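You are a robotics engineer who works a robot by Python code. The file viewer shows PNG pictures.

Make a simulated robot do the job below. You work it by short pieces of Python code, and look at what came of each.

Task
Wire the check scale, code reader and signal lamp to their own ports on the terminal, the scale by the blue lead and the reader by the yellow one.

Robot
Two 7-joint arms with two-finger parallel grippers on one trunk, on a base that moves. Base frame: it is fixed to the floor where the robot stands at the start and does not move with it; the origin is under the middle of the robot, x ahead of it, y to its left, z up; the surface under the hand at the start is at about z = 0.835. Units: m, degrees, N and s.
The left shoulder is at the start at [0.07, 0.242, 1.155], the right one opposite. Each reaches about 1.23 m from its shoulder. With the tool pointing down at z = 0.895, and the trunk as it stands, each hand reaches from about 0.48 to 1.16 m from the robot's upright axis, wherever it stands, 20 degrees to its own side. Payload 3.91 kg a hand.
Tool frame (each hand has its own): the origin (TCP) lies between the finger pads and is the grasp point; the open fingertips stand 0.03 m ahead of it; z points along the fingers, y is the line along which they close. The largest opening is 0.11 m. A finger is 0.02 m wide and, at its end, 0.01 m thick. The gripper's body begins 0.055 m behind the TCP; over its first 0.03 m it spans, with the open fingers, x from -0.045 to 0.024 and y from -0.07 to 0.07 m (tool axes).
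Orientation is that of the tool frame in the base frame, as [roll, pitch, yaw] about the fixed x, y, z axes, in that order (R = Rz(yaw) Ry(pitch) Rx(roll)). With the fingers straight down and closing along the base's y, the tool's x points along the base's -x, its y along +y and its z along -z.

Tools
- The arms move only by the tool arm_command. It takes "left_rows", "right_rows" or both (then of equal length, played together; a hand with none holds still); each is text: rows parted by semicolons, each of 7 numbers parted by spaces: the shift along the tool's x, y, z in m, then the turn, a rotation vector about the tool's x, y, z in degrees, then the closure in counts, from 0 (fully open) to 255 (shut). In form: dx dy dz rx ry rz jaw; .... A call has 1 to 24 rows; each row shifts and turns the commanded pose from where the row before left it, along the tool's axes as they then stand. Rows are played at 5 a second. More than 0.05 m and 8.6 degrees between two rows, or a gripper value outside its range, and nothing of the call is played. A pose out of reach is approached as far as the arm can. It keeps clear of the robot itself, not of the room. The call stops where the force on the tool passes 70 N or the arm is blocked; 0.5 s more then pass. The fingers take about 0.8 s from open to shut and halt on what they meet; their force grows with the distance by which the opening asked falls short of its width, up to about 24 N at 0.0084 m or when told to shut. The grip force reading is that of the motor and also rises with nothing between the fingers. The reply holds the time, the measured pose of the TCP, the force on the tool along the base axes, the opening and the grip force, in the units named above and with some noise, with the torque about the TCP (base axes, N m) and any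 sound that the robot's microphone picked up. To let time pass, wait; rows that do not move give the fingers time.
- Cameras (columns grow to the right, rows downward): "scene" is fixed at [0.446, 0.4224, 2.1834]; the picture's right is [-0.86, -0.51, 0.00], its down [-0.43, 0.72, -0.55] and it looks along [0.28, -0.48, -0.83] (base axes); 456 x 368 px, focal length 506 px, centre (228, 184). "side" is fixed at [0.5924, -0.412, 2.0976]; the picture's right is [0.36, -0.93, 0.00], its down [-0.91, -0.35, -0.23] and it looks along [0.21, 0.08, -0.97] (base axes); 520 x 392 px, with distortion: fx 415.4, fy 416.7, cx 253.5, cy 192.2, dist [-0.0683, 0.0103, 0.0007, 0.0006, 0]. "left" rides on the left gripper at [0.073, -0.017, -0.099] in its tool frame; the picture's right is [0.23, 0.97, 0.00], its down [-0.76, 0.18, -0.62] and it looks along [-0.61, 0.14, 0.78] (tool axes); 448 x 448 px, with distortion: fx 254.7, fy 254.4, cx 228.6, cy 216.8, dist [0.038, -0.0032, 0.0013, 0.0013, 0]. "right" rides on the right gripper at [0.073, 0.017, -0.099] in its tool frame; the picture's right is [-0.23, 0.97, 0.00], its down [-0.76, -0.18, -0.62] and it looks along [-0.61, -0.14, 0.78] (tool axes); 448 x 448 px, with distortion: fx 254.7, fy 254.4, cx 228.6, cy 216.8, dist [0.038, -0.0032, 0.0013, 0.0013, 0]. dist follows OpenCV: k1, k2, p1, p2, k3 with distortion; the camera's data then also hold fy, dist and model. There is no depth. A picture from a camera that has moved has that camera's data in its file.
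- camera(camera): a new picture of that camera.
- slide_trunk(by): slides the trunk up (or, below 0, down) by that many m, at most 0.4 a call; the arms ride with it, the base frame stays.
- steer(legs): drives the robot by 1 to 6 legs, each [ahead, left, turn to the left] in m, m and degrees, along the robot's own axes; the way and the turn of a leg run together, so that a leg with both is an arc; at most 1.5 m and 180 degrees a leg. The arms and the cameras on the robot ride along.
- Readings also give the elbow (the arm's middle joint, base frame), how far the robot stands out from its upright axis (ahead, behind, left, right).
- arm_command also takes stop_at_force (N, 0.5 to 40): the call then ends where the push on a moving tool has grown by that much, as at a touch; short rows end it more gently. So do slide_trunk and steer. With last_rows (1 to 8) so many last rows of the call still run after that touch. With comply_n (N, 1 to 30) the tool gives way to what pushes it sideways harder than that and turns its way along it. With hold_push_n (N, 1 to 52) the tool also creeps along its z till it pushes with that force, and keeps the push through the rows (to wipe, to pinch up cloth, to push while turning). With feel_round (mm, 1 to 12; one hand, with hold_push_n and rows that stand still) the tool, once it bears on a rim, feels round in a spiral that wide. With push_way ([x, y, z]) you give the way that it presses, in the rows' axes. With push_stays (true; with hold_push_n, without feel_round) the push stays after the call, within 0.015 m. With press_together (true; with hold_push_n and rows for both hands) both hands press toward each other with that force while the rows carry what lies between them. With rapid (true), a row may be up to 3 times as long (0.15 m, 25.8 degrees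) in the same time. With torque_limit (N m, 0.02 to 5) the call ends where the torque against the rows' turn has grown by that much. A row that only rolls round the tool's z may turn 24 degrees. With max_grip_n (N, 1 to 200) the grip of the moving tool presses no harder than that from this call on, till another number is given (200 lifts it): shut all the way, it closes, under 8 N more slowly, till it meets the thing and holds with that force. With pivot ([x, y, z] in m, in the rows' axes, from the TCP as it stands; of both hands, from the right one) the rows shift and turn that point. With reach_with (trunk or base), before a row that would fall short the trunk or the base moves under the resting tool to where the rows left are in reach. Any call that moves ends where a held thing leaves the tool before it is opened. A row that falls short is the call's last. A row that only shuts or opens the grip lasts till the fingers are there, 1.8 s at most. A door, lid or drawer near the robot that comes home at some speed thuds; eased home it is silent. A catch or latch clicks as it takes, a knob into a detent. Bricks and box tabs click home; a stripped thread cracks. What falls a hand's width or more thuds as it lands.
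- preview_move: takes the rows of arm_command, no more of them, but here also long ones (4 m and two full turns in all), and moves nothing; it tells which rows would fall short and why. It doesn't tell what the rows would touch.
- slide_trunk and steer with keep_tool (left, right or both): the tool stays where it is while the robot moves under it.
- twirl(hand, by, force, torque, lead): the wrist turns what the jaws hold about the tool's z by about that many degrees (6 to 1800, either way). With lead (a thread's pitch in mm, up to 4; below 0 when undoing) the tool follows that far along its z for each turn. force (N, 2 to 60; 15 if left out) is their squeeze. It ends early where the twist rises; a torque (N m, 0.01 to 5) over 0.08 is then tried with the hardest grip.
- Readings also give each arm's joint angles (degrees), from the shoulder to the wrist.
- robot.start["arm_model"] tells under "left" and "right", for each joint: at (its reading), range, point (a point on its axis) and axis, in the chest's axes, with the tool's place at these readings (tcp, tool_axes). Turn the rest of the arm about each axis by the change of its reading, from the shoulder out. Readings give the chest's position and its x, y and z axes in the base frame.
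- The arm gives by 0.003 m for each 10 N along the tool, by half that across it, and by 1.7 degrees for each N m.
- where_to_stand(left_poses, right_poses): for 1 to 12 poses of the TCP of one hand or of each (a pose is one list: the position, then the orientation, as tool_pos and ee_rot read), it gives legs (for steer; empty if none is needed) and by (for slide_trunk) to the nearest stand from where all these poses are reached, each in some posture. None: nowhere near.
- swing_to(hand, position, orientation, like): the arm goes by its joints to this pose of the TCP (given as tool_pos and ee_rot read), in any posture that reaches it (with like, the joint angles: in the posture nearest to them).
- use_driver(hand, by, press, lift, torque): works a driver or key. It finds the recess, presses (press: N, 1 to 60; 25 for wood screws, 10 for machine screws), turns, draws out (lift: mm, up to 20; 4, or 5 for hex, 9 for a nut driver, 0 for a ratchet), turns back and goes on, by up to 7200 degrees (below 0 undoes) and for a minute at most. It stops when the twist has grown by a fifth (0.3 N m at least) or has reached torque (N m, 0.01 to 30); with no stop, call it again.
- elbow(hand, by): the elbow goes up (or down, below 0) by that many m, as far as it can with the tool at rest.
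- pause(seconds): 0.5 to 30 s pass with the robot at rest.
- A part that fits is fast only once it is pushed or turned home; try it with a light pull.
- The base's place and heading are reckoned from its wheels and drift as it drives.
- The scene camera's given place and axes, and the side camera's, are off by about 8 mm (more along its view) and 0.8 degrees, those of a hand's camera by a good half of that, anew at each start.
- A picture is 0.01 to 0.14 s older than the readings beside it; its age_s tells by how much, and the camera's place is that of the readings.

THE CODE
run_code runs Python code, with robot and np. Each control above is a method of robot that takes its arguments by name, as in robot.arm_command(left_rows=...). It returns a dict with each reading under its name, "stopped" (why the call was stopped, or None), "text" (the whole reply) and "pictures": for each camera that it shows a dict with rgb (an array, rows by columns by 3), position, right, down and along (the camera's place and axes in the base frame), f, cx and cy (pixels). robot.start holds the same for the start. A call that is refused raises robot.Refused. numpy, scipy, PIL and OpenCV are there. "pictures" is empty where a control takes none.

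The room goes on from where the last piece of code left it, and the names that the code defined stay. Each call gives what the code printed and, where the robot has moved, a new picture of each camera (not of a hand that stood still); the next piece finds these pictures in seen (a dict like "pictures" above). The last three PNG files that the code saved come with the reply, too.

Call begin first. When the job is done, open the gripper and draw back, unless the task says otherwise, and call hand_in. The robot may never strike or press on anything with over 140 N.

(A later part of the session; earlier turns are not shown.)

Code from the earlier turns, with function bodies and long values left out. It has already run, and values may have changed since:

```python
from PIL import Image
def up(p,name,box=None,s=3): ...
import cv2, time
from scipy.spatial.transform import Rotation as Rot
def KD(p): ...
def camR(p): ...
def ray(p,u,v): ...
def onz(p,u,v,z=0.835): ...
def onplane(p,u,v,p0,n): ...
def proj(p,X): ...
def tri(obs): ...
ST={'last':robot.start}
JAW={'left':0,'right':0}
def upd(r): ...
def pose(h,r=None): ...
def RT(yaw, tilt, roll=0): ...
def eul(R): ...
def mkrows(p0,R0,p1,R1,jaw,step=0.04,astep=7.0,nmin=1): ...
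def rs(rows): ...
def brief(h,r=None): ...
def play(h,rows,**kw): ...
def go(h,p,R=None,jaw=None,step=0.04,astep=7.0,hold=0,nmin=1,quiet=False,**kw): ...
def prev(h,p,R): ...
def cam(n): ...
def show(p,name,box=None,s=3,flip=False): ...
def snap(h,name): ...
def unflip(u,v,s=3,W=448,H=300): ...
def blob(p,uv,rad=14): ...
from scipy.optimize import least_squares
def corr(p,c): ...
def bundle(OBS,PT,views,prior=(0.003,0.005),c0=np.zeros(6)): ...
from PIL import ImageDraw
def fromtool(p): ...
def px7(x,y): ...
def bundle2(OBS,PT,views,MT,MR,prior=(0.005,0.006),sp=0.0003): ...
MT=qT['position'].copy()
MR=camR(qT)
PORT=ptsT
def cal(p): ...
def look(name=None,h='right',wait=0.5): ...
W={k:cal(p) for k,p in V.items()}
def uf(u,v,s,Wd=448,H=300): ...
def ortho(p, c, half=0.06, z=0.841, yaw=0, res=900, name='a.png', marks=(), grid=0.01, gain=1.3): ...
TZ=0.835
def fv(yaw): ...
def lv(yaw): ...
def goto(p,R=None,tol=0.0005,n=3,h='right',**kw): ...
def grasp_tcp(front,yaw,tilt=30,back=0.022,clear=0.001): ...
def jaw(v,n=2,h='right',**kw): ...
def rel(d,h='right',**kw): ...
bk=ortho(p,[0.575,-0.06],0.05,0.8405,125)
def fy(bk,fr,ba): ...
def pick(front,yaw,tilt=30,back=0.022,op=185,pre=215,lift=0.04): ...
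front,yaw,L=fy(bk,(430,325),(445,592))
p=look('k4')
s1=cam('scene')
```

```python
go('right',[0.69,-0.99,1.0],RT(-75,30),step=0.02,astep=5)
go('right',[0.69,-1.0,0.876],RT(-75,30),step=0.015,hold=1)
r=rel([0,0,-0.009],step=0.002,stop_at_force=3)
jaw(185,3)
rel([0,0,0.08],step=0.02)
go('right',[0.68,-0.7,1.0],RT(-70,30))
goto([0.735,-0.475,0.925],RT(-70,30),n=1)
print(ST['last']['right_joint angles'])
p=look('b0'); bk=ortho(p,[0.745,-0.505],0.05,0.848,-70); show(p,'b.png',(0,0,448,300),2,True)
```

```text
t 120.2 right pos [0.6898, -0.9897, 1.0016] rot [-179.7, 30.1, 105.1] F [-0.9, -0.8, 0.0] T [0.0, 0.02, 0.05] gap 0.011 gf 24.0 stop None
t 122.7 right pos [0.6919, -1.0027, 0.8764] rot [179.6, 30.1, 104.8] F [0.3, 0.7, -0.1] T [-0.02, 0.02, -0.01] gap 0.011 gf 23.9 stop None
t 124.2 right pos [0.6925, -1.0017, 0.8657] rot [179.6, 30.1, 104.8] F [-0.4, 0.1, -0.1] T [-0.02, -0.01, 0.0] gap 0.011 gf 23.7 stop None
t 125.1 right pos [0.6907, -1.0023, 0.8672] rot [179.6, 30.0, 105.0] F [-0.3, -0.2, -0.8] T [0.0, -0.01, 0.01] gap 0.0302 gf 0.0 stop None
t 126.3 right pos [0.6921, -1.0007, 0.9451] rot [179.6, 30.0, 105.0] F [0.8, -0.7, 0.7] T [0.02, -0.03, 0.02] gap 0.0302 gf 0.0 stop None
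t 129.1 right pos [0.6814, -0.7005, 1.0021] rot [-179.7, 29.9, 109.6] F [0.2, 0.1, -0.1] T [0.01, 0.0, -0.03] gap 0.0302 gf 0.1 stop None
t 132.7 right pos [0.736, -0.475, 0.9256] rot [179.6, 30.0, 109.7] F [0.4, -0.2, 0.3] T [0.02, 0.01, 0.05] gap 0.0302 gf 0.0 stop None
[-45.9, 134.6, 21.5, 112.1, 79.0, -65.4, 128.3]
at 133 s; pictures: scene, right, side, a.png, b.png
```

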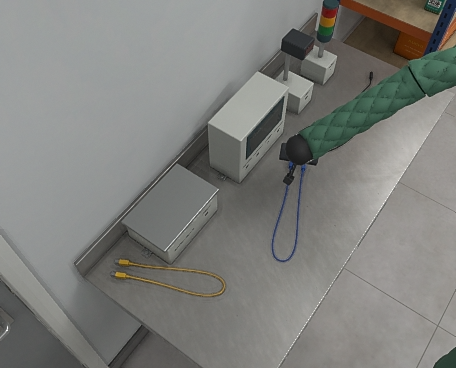

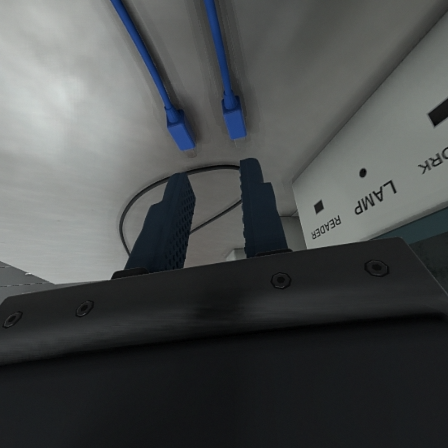

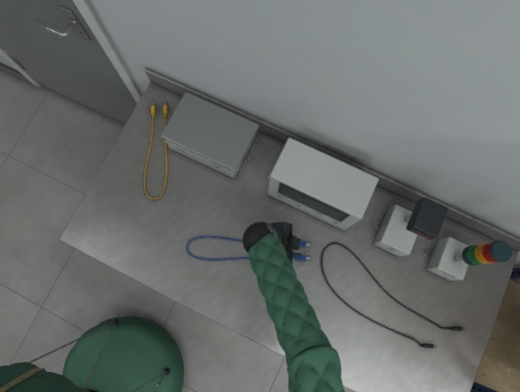

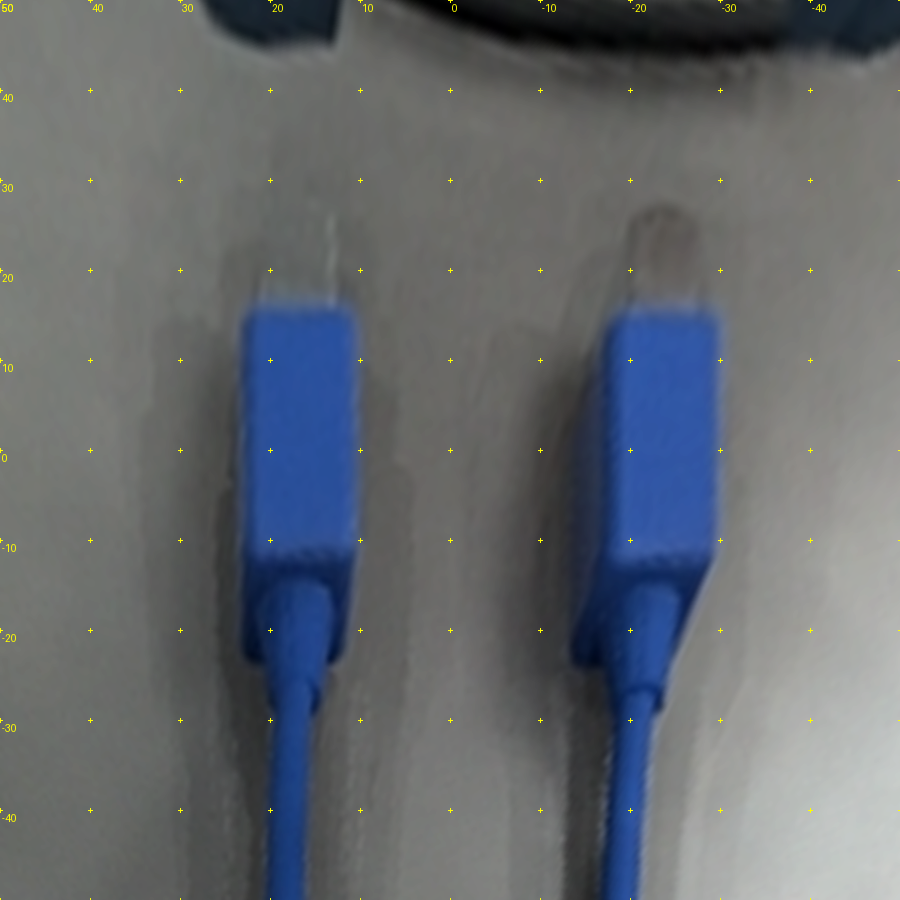

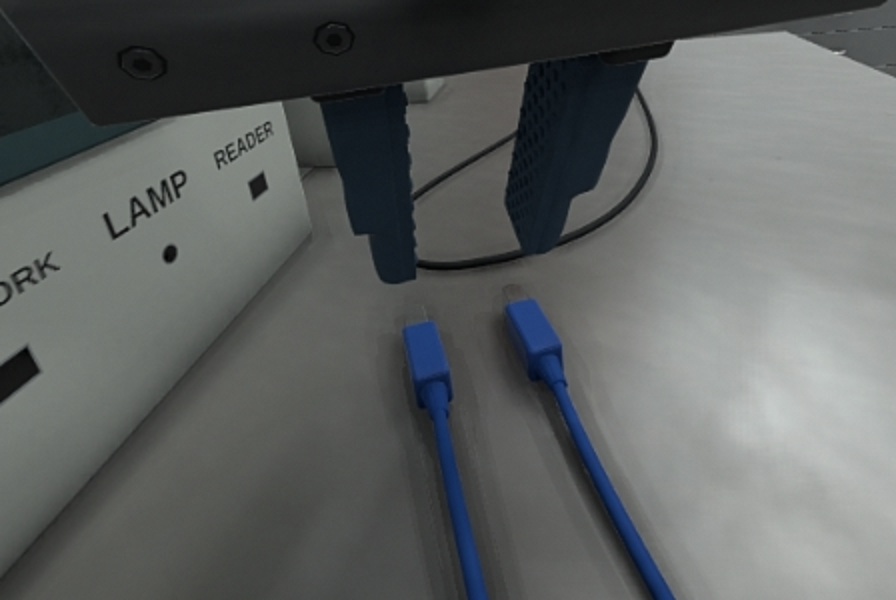

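```python
def rect(p,c,right,upv,half=0.02,res=450,grid=0.005,gain=1.5,marks=(),segs=()):
    c=np.array(c,float); right=np.array(right,float); upv=np.array(upv,float)
    a=((np.arange(res)+.5)/res-0.5)*2*half
    A,B=np.meshgrid(-a,a,indexing='ij')
    X=c+A[...,None]*upv+B[...,None]*right
    Xc=(X.reshape(-1,3)-p['position'])@camR(p)
    K,D=KD(p); x=Xc[:,0]/Xc[:,2]; y=Xc[:,1]/Xc[:,2]; r2=x*x+y*y
    k=1+D[0]*r2+D[1]*r2*r2
    xd=x*k+2*D[2]*x*y+D[3]*(r2+2*x*x); yd=y*k+D[2]*(r2+2*y*y)+2*D[3]*x*y
    u=K[0,0]*xd+K[0,2]; v=K[1,1]*yd+K[1,2]
    img=cv2.remap(p['rgb'],u.reshape(res,res).astype(np.float32),v.reshape(res,res).astype(np.float32),cv2.INTER_CUBIC)
    im=Image.fromarray(np.clip(img*float(gain),0,255).astype(np.uint8)); d=ImageDraw.Draw(im)
    n=int(half/grid+1e-6)
    for i in range(-n,n+1):
        s=res/2+i*grid/(2*half)*res
        for j in range(-n,n+1):
            t=res/2+j*grid/(2*half)*res
            d.line((s-1,t,s+1,t),fill=(255,255,0)); d.line((s,t-1,s,t+1),fill=(255,255,0))
        d.text((s+2,2),'%d'%round(i*grid*1000),fill=(255,255,0)); d.text((2,s+2),'%d'%round(-i*grid*1000),fill=(255,255,0))
    nrm=np.cross(right,upv)
    def topx(m):
        dd=np.array(m)-p['position']; q=p['position']+dd*np.dot(c-p['position'],nrm)/np.dot(dd,nrm)-c
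        return res/2+np.dot(q,right)/(2*half)*res,res/2-np.dot(q,upv)/(2*half)*res
    for m in marks:
        s,t=topx(m); d.ellipse((s-3,t-3,s+3,t+3),outline=(255,0,0))
    for a_,b_,col in segs: d.line(topx(a_)+topx(b_),fill=col)
    return im
def tile(ims,name,cols=3):
    w,h=ims[0].size; rows=(len(ims)+cols-1)//cols
    o=Image.new('RGB',(w*min(cols,len(ims)),h*rows))
    for i,m in enumerate(ims): o.paste(m,((i%cols)*w,(i//cols)*h))
    o.save(name)
Z=np.array([0,0,1.]); FY=-5.0
tile([rect(W[v],PORT[k],-lv(FY),Z,0.015) for v,k in [('t2','tS'),('t5','tR'),('t5','tL'),('s1','sD'),('r1','rD'),('r3','lI')]],'a.png')
f1=bk(300,308); f2=bk(660,312); print(f1,f2)
ims=[]
for v,fr in [('t4',f1),('t5',f1),('t4',f2),('t5',f2)]:
    c=np.array([fr[0],fr[1],0.842])-lv(-70)*0.005
    ims.append(rect(W[v],c-fv(-70)*0.005,fv(-70),Z,0.03,res=600,gain=1.8))
tile(ims,'b.png',2)
```

```text
[ 0.7661 -0.5141  0.848 ] [ 0.7283 -0.5274  0.848 ]
at 133 s; pictures: a.png, b.png
```

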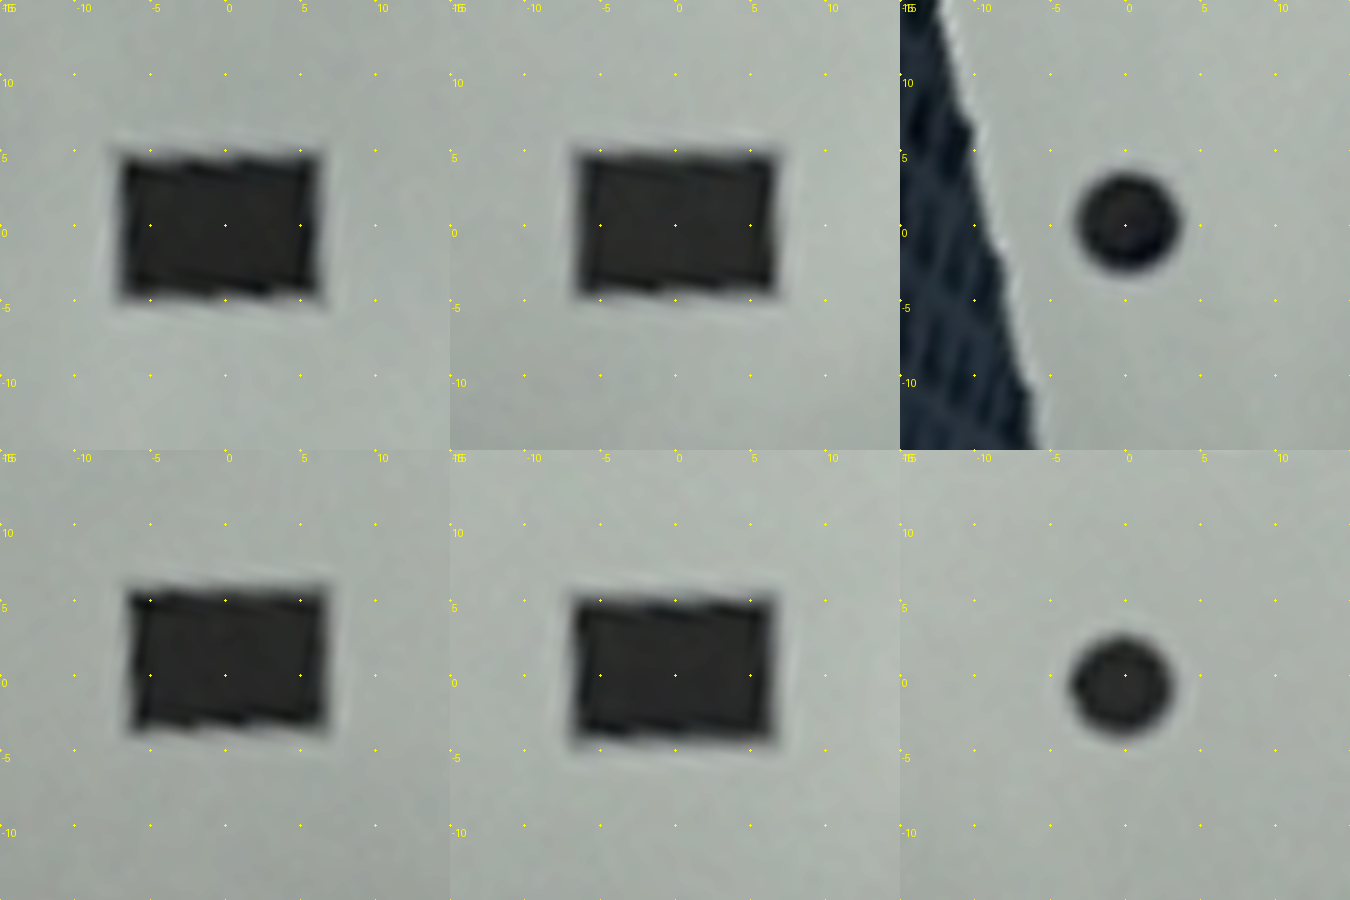

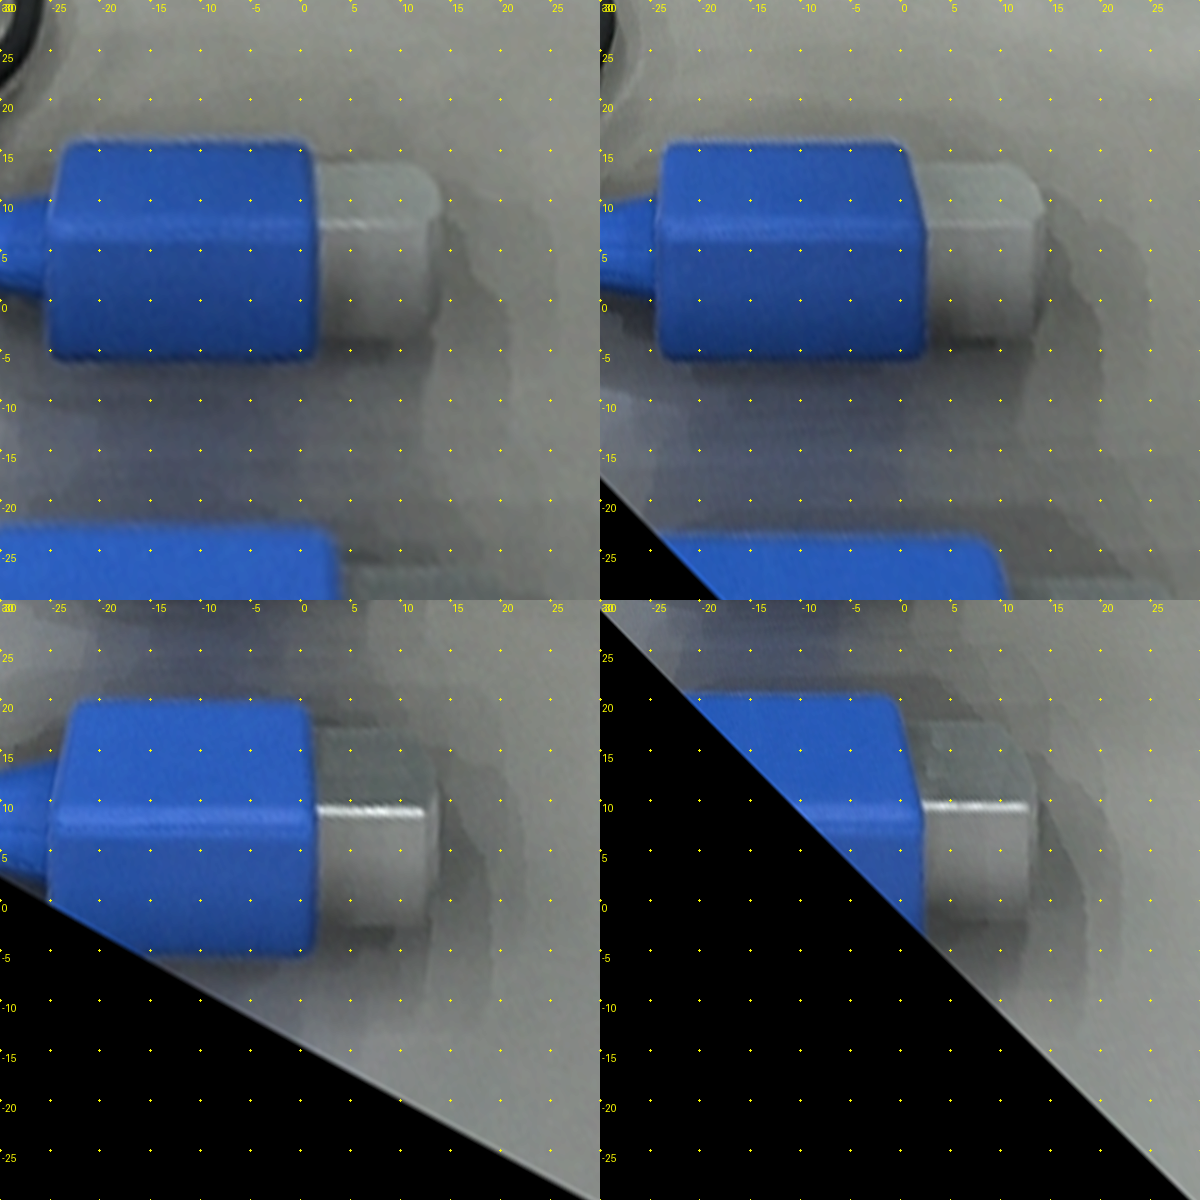

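```python
c=f1-fv(-70)*0.065
goto([c[0],c[1],0.90],RT(-70,0),n=1)
print(ST['last']['right_joint angles'])
p=look('b1'); bk=ortho(p,c,0.07,0.839,-70,marks=[c]); 
p0,R0=pose('right')
prev('right',[c[0]-0.02,c[1]-0.007,0.885],RT(-70,0,62))
```

```text
t 136.9 right pos [0.7441, -0.4536, 0.8998] rot [-179.8, -0.1, 109.9] F [-0.2, -0.4, -0.2] T [0.01, 0.02, 0.01] gap 0.0302 gf 0.0 stop None
[-52.5, 125.7, 31.3, 103.7, 106.4, -60.3, 104.2]
every row is in reach
at 137 s; pictures: scene, right, side, a.png
```

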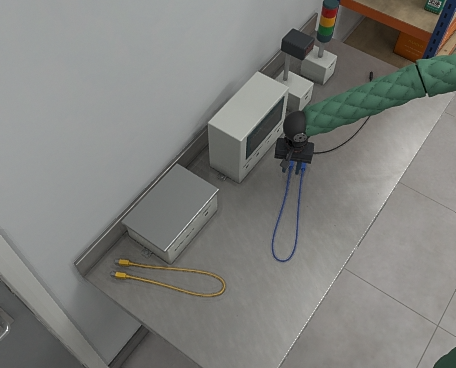

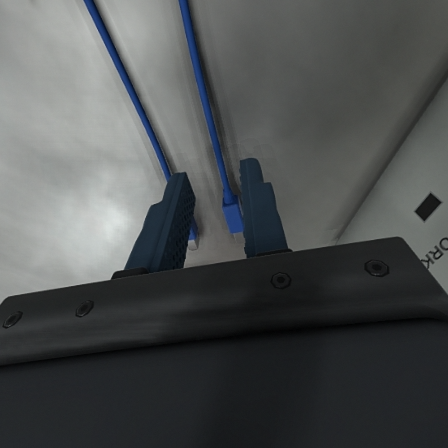

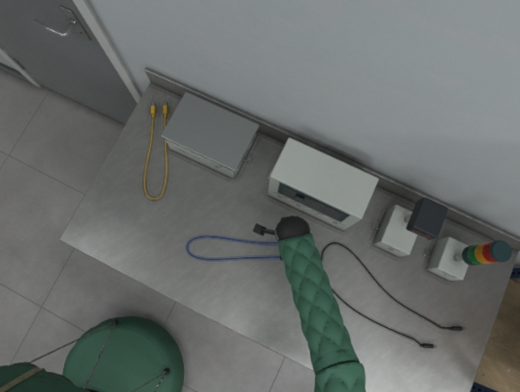

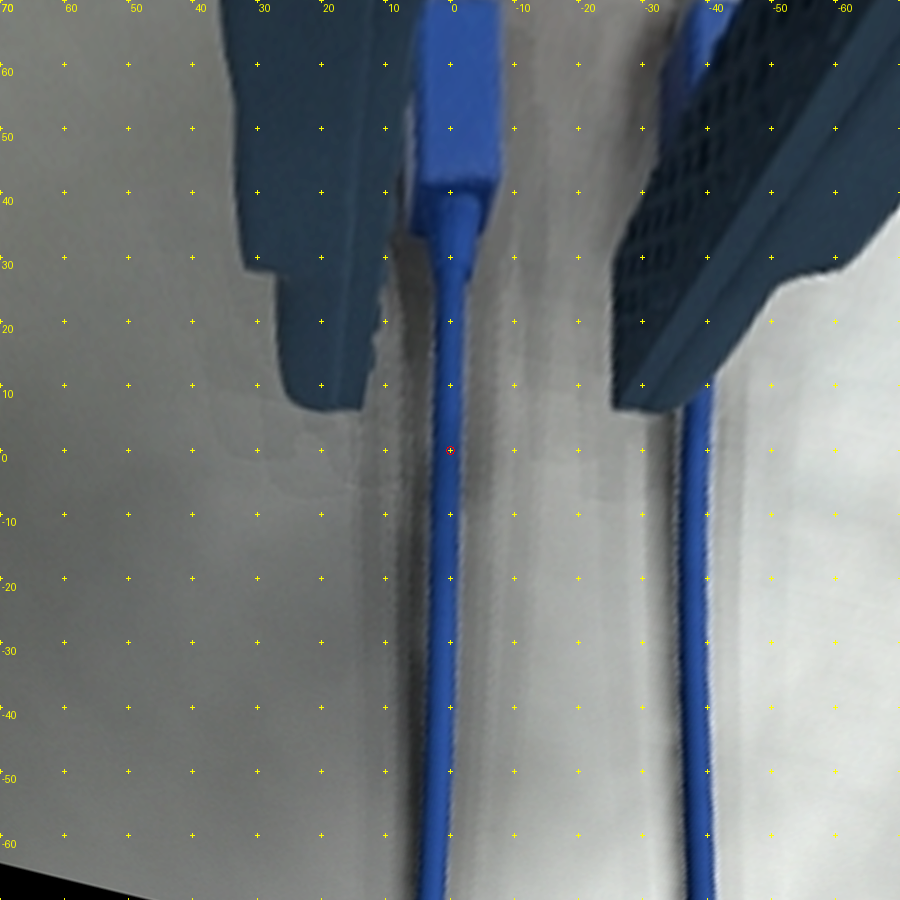

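```python
def path(poses,h='right',hold=1,**kw):
    p0,R0=pose(h); rows=[]
    for p1,R1 in poses:
        rows+=mkrows(p0,R0,np.array(p1,float),R1,JAW[h],0.03,6); p0,R0=np.array(p1,float),R1
    rows+=[[0]*6+[JAW[h]]]*hold
    r=play(h,rows,**kw); brief(h); return r
def pinch(c,yaw,op=210):
    R=RT(yaw,0); JAW['right']=op
    goto([c[0],c[1],TZ+0.036],R,step=0.01,tol=0.0008,n=2)
    r=go('right',[c[0],c[1],TZ+0.026],R,step=0.001,stop_at_force=2.5)
    z=pose('right')[0][2]
    if not r['stopped'] or abs(z-(TZ+0.03))>0.003: print('unexpected touch',z); return False
    go('right',[c[0],c[1],z+0.0004],R,hold=1)
    jaw(255,4); return True
def hroll(ph):
    a=np.radians(abs(ph)); return max(0.003+0.015*min(1,abs(ph)/35),0.07*np.sin(a)-0.082*np.cos(a)+0.006)
def rollto(c,yaw,ph0,ph1):
    ps=[]
    for ph in np.linspace(ph0,ph1,int(abs(ph1-ph0)/4)+2)[1:]:
        R=RT(yaw,0,ph); q=np.array([c[0],c[1],TZ+hroll(ph)]); ps.append((q-R[:,2]*0.027,R))
    return path(ps,hold=2)
cc=c-0.005*fv(-70)+0.0006*lv(-70)
if pinch(cc,-71):
    p=look('b2'); show(p,'a.png',(140,100,300,270),5,True)
    rollto(cc,-71,0,58)
    p=look('b3'); show(p,'b.png',(100,80,340,280),4,True)
    show(cam('scene'),'c.png',(230,110,370,280),6)
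```

```text
t 139.1 right pos [0.7431, -0.448, 0.8715] rot [-179.9, 0.1, 108.8] F [0.0, 0.0, 0.5] T [0.01, 0.0, 0.0] gap 0.0189 gf 0.1 stop None
t 141.6 right pos [0.7451, -0.4493, 0.8653] rot [-179.9, 0.0, 108.8] F [0.5, 0.8, 0.2] T [0.03, 0.03, -0.03] gap 0.0189 gf 0.1 stop stopped in row 10 (right hand): the force on the tool changed by as much as was asked; the commanded pose now lies on the row's line, as far along as the tool got
t 142.2 right pos [0.7421, -0.4475, 0.8654] rot [179.6, 0.0, 109.3] F [0.4, 0.2, 0.0] T [0.0, 0.04, 0.04] gap 0.0189 gf 0.1 stop None
t 143.6 right pos [0.7425, -0.4477, 0.8656] rot [179.6, 0.0, 109.3] F [0.4, 0.2, 0.1] T [0.03, 0.03, -0.02] gap 0.0034 gf 23.9 stop None
t 147.6 right pos [0.7202, -0.4559, 0.8706] rot [122.3, -0.2, 109.0] F [0.1, 0.8, 0.0] T [0.01, 0.02, 0.0] gap 0.0034 gf 23.5 stop None
at 148 s; pictures: scene, right, side, a.png, b.png, c.png
```

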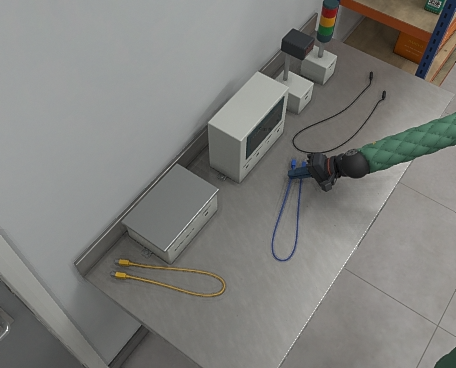

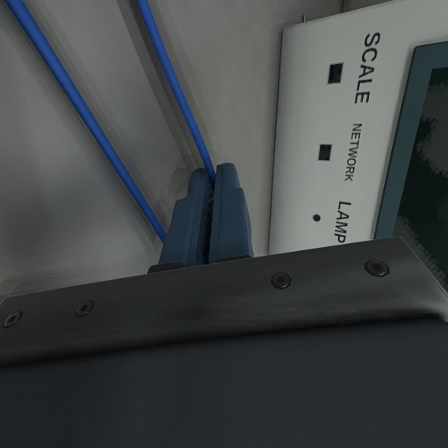

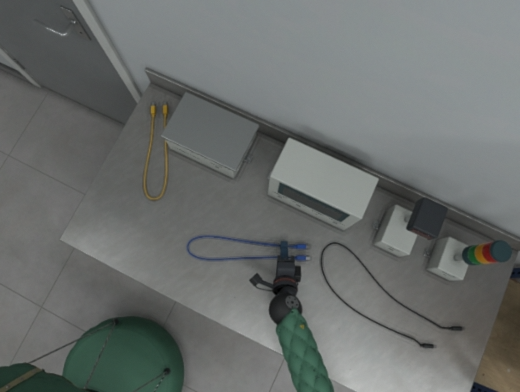

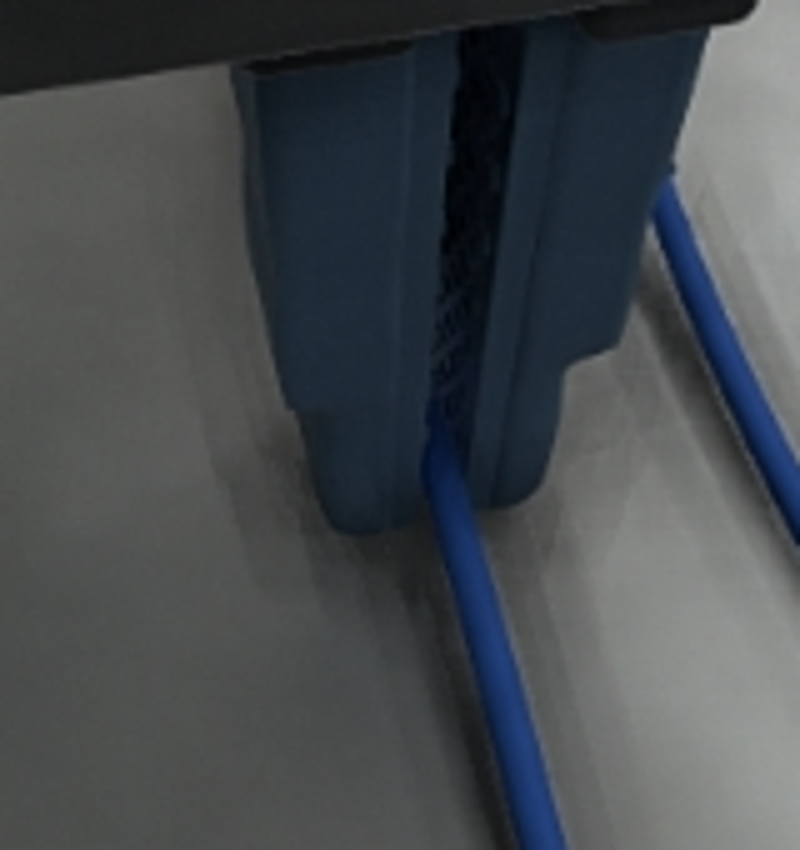

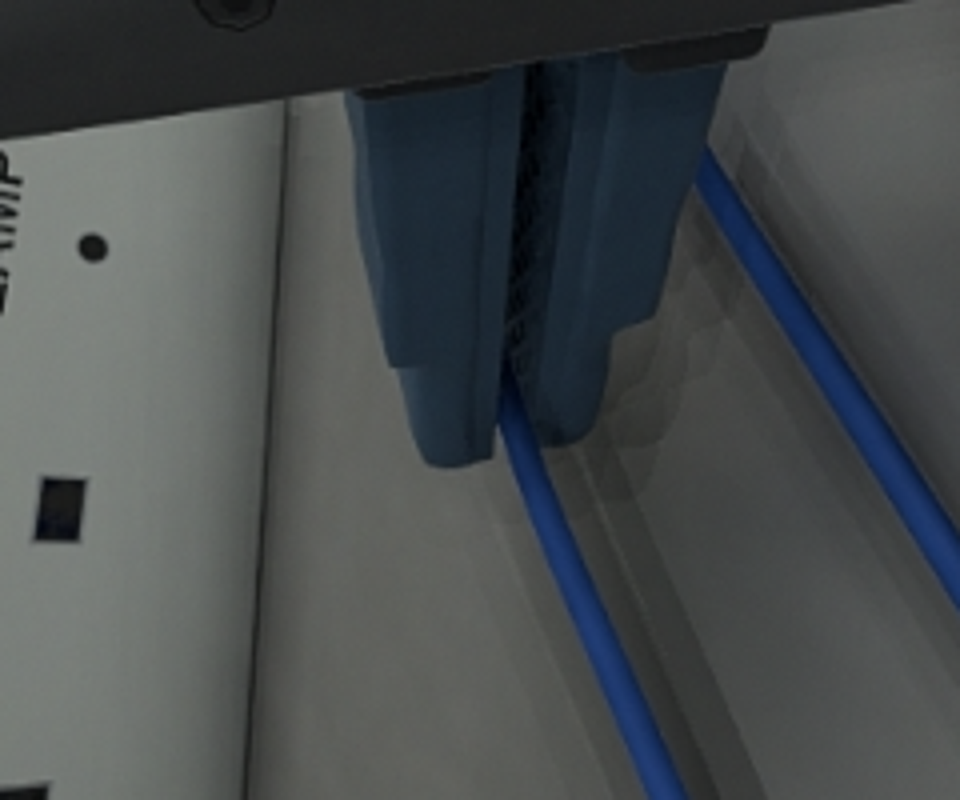

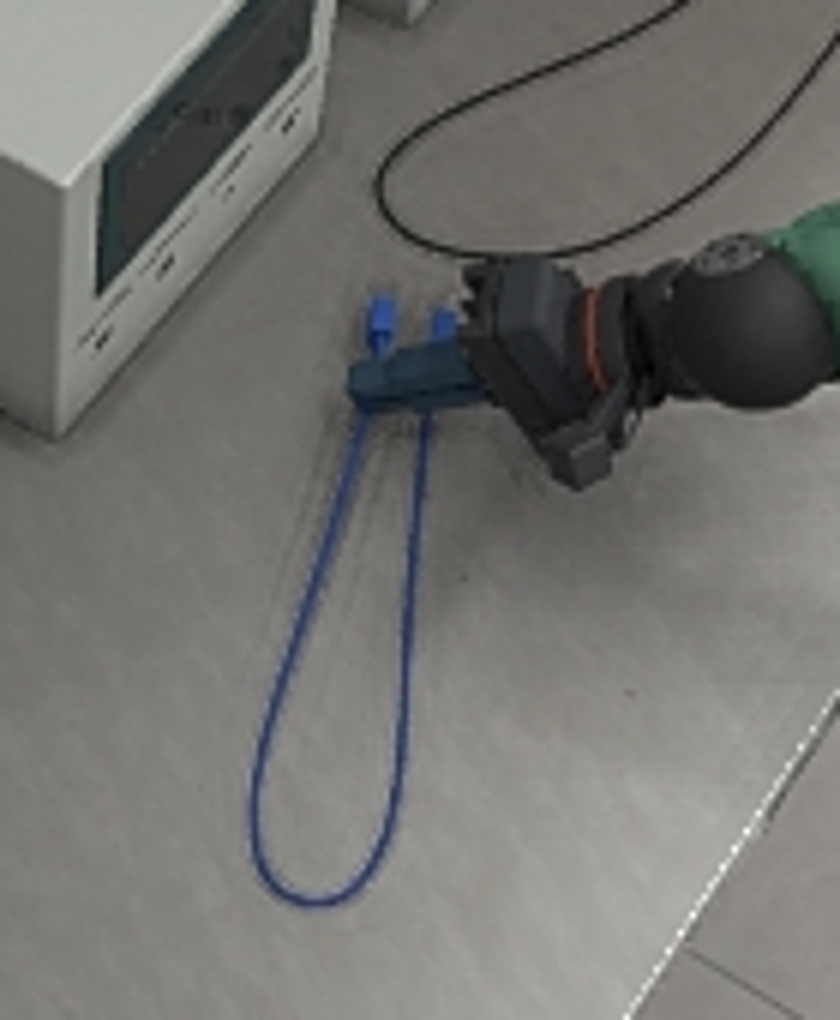

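```python
jaw(232,3)
p0,R0=pose('right')
go('right',p0-R0[:,2]*0.02,R0,step=0.004)
go('right',p0-R0[:,2]*0.04+[0,0,0.04],R0,step=0.02)
JAW['right']=185
goto([0.735,-0.475,0.925],RT(-70,30),n=0)
p=look('b4'); bk=ortho(p,[0.745,-0.505],0.05,0.847,-70); show(p,'b.png',(140,40,300,200),6,True)
```

```text
t 149.1 right pos [0.7198, -0.4555, 0.8709] rot [122.1, -0.2, 109.0] F [-0.3, 0.3, -0.4] T [-0.02, 0.0, 0.02] gap 0.0091 gf 0.1 stop None
t 151.1 right pos [0.7056, -0.4621, 0.8814] rot [122.1, -0.2, 109.0] F [-0.2, -0.7, 0.4] T [0.04, 0.0, 0.02] gap 0.0091 gf 0.2 stop None
t 152.2 right pos [0.6873, -0.4647, 0.9327] rot [122.1, -0.2, 109.0] F [-0.4, -1.2, 0.1] T [0.0, -0.01, 0.01] gap 0.0091 gf 0.1 stop None
t 155.5 right pos [0.7354, -0.4762, 0.9248] rot [-180.0, 30.1, 109.8] F [0.0, 0.0, 0.5] T [-0.02, 0.02, -0.01] gap 0.0303 gf 0.1 stop None
at 156 s; pictures: scene, right, side, a.png, b.png
```

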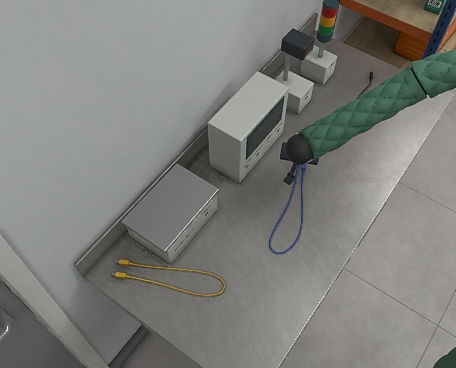

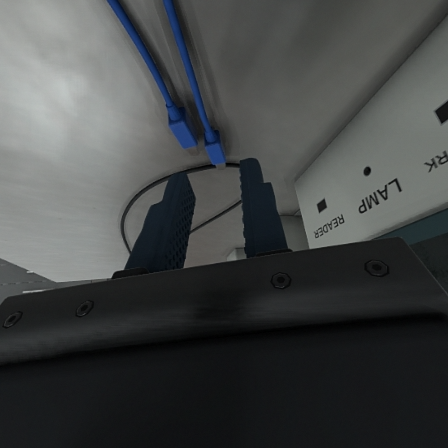

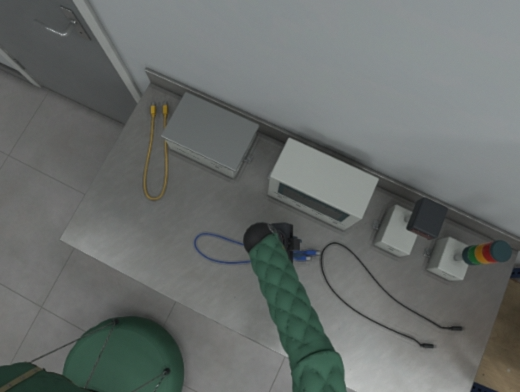

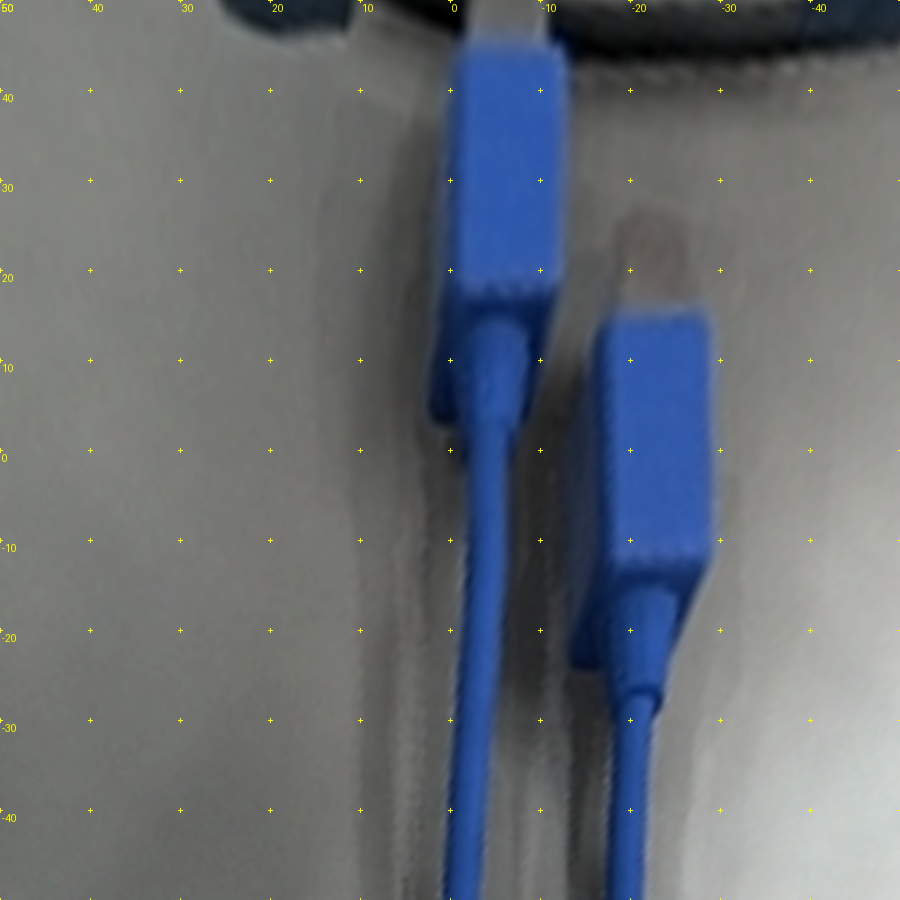

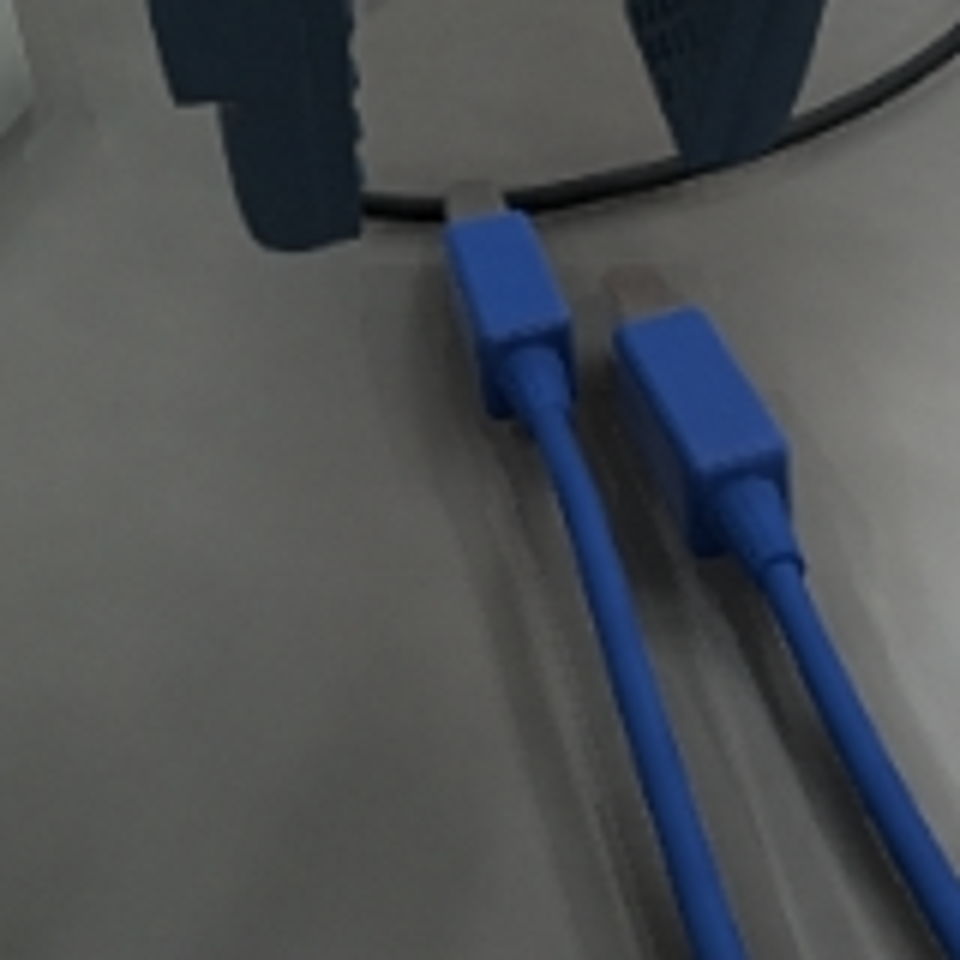

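```python
go('right',[0.68,-0.55,1.08],RT(-40,25))
go('right',[0.58,-0.72,1.12],RT(-5,25))
go('left',[0.68,0.0,1.08],RT(-5,20))
VL={}
def snapL(name):
    r=upd(robot.pause(seconds=0.5)); p=dict(cam('left')); p['tp'],p['tR']=pose('left',r); VL[name]=p; return p
go('left',[0.79,-0.19,0.92],RT(-5,30),hold=1); snapL('a')
go('left',[0.76,-0.25,0.93],RT(20,30),hold=1); snapL('b')
go('left',[0.77,-0.41,0.92],RT(-5,30),hold=1); snapL('c')
print(ST['last']['left_joint angles'],ST['last']['left_elbow'])
go('left',[0.76,-0.45,0.94],RT(-30,22),hold=1); snapL('d')
print(ST['last']['left_joint angles'],ST['last']['left_elbow'])
tile([Image.fromarray(VL[k]['rgb']).crop((0,60,448,320)).resize((672,390),Image.BICUBIC).rotate(180) for k in 'abcd'],'a.png',2)
Image.fromarray(VL['d']['rgb']).crop((70,120,380,260)).resize((310*4,140*4),Image.BICUBIC).save('b.png')
```

```text
t 158.1 right pos [0.6747, -0.5477, 1.0841] rot [179.7, 24.9, 140.2] F [0.3, -0.7, -0.6] T [0.0, -0.03, 0.0] gap 0.0303 gf 0.1 stop None
t 160.8 right pos [0.5828, -0.7228, 1.116] rot [-180.0, 25.0, 174.6] F [-0.9, 0.2, 0.4] T [0.06, 0.0, -0.01] gap 0.0303 gf 0.0 stop None
t 163.7 left pos [0.6765, -0.0027, 1.0809] rot [-179.8, 19.7, 175.2] F [0.2, 0.4, -0.1] T [0.01, -0.01, 0.01] gap 0.1098 gf 0.0 stop None
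t 166.3 left pos [0.7909, -0.1871, 0.9203] rot [180.0, 30.2, 174.8] F [-0.2, 0.0, -0.4] T [0.03, 0.03, 0.01] gap 0.1098 gf 0.1 stop None
t 168.2 left pos [0.7611, -0.2503, 0.9301] rot [179.7, 30.1, -160.0] F [-0.1, 0.3, 0.3] T [-0.01, 0.01, 0.02] gap 0.1098 gf 0.1 stop None
t 170.2 left pos [0.772, -0.4069, 0.9199] rot [-179.8, 30.2, 175.2] F [-0.2, -0.2, -0.4] T [0.02, -0.03, 0.01] gap 0.1098 gf 0.0 stop None
[90.4, -11.2, -96.7, 74.6, -118.5, 79.3, -94.5] [0.5916, 0.1038, 1.1461]
t 171.9 left pos [0.7598, -0.4517, 0.9386] rot [179.8, 21.8, 149.7] F [-0.6, -0.2, -0.5] T [0.03, 0.0, -0.04] gap 0.1098 gf 0.1 stop None
[89.9, -13.4, -92.9, 69.1, -107.4, 73.9, -124.7] [0.5869, 0.081, 1.1467]
at 172 s; pictures: scene, right, left, side, a.png, b.png
```

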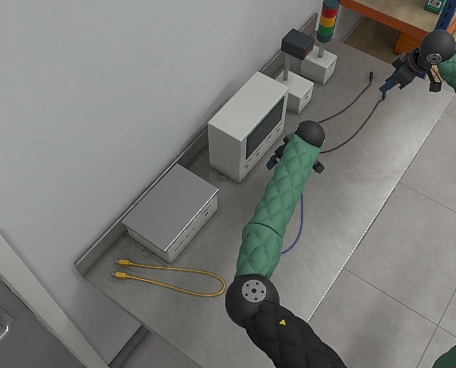

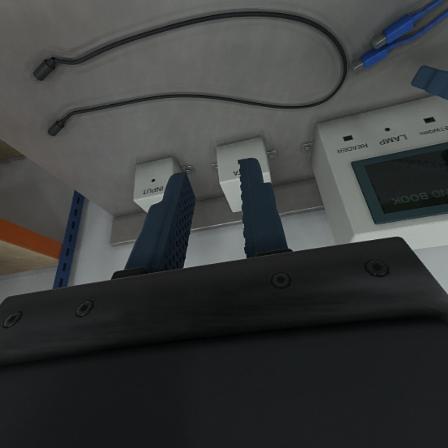

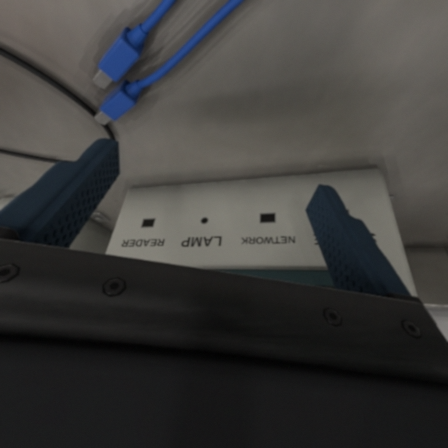

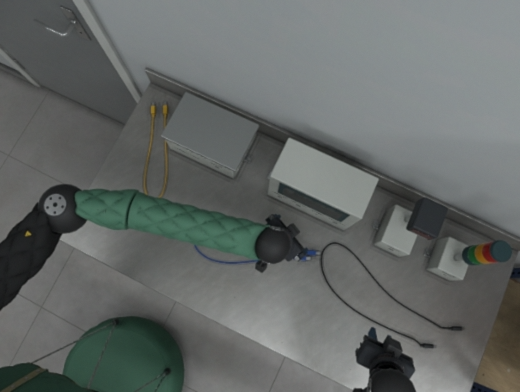

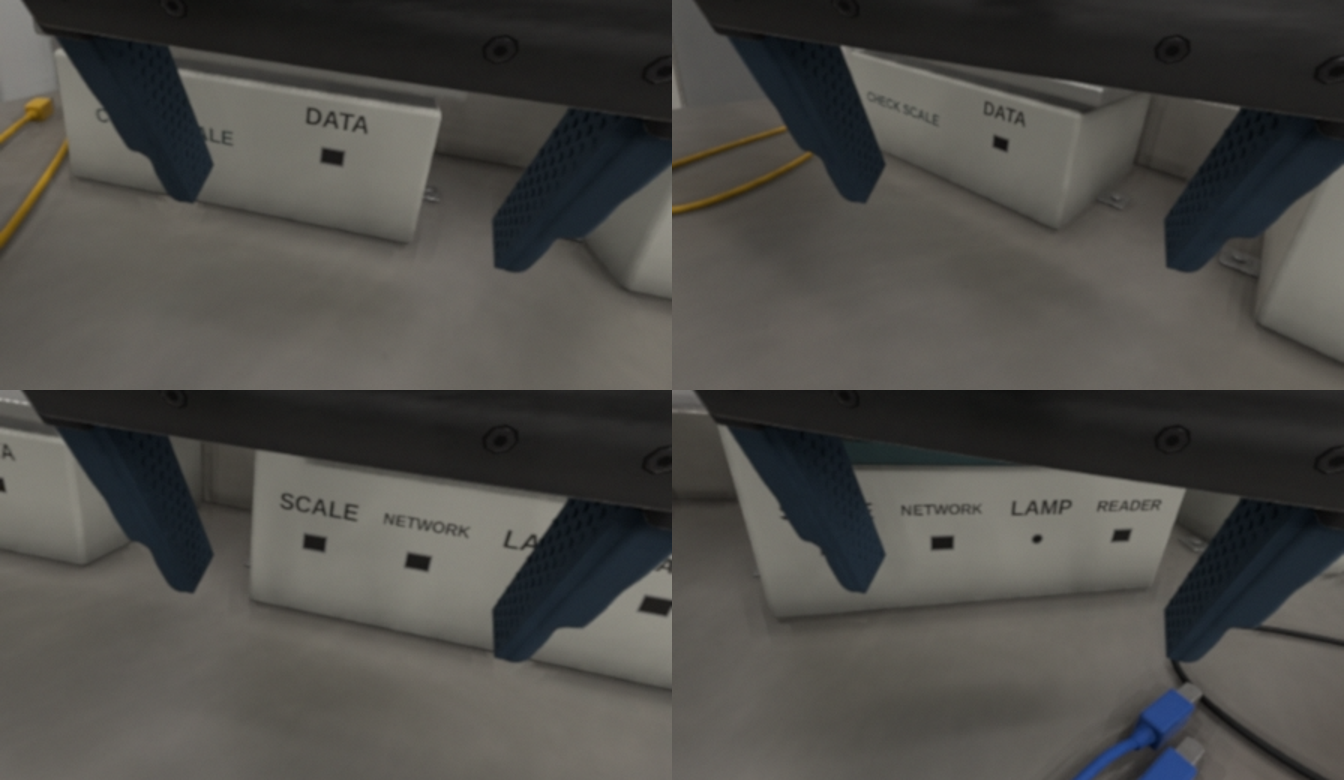

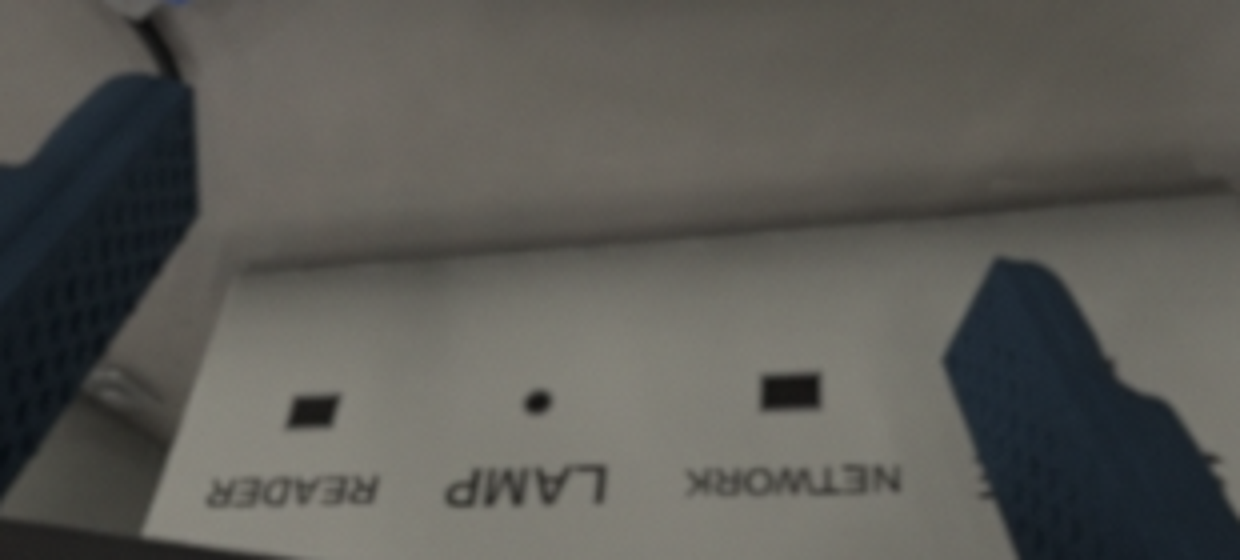

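```python
MRL0=Rot.from_matrix(np.array([p['tR'].T@camR(p) for p in VL.values()])).mean().as_matrix(); MTL0=np.array([0.073,-0.017,-0.099])
def withmount(p,t,Rm):
    q=dict(p); q['position']=p['tp']+p['tR']@t; q['right'],q['down'],q['along']=(p['tR']@Rm).T; return q
OL=[]
for vn,p in VL.items():
    q=withmount(p,MTL0,MRL0)
    for k,X in PORT.items():
        if np.dot(X-q['position'],q['along'])<0.05: continue
        uv=proj(q,X); b=blob(q,uv,18)
        if b is not None: OL.append((vn,k,b[0])); print(vn,k,uv.round(1),b[0].round(1),round(b[1]))
def p4(x,y): return (70+x/4-.5,120+y/4-.5)
FL=[(p4(193,86),(1,-0.055)),(p4(200,214),(-1,-0.055)),(p4(996,256),(1,0.055)),(p4(943,359),(-1,0.055))]
def fL(x):
    t=MTL0+x[:3]; Rm=MRL0@Rot.from_rotvec(x[3:6]).as_matrix(); res=[]
    for vn,k,uv in OL: res+=list((proj(withmount(VL[vn],t,Rm),PORT[k]+x[6:9])-uv)/1.0)
    q=withmount(dict(VL['a'],tp=np.zeros(3),tR=np.eye(3)),t,Rm)
    for uv,(sx,y) in FL: res+=list((proj(q,[sx*0.0096,y,0.0294])-np.array(uv))/0.6)
    return np.array(res+list(x[:3]/0.005)+list(x[3:6]/0.006)+list(x[6:9]/0.003))
s=least_squares(fL,np.zeros(9),x_scale=1e-3); print(s.x[:3]*1000,np.degrees(s.x[3:6]),s.x[6:]*1000); print(s.fun.round(1))
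MTL=MTL0+s.x[:3]; MRL=MRL0@Rot.from_rotvec(s.x[3:6]).as_matrix()
def look(name=None,h='right',wait=0.5):
    r=upd(robot.pause(seconds=wait))
    p=dict(cam(h)); p['tp'],p['tR']=pose(h,r)
    p=withmount(p,*((MT,MR) if h=='right' else (MTL,MRL)))
    if name: W[name]=p
    return p
```

```text
a sD [231.9 215.3] [225.9 214.8] 151
b sD [232.2 223.8] [228.3 223.8] 83
c tN [174.6 205.3] [168.9 204.8] 165
c tS [242.2 217.9] [237.7 217.6] 148
d tL [208.7 220.2] [204.  220.2] 31
d tN [271.3 217.6] [267.3 217.5] 133
d tR [152.8 222.6] [147.8 222.5] 90
[-1.1977  5.0943  2.773 ] [-0.0375 -0.0789  0.0226] [ 0.394   0.0175 -0.1756]
[ 1.   0.1 -0.3 -0.2 -0.3  0.1 -0.3  0.1  0.  -0.1 -0.  -0.1 -0.2  0.   0.4 -0.6 -0.1  0.8  0.4 -0.5 -0.7  0.4 -0.2  1.   0.6 -0.1 -0.2  0.1  0.1  0.  -0.1]
at 172 s; pictures: none, as the robot has not moved
```

```python
JAW['left']=200
go('left',[0.71,-0.45,0.98],RT(20,5))
go('left',[0.72,-0.47,0.95],RT(108,0),hold=1)
print(ST['last']['left_joint angles'],ST['last']['left_elbow'])
p=look('bl0','left'); bk=ortho(p,[0.73,-0.48],0.09,0.839,-70)
```

```text
t 174.4 left pos [0.7093, -0.4496, 0.9813] rot [-179.9, 4.9, -159.8] F [-0.4, -0.3, -0.4] T [0.0, -0.01, 0.01] gap 0.0232 gf 0.1 stop None
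t 177.5 left pos [0.7212, -0.4714, 0.9489] rot [-179.9, 0.0, -72.4] F [0.5, -0.3, 0.2] T [0.03, -0.01, 0.01] gap 0.0232 gf 0.1 stop None
[87.3, -21.0, -84.7, 56.0, -96.0, 93.2, 4.3] [0.5614, 0.0168, 1.1177]
at 178 s; pictures: scene, left, side, a.png
```

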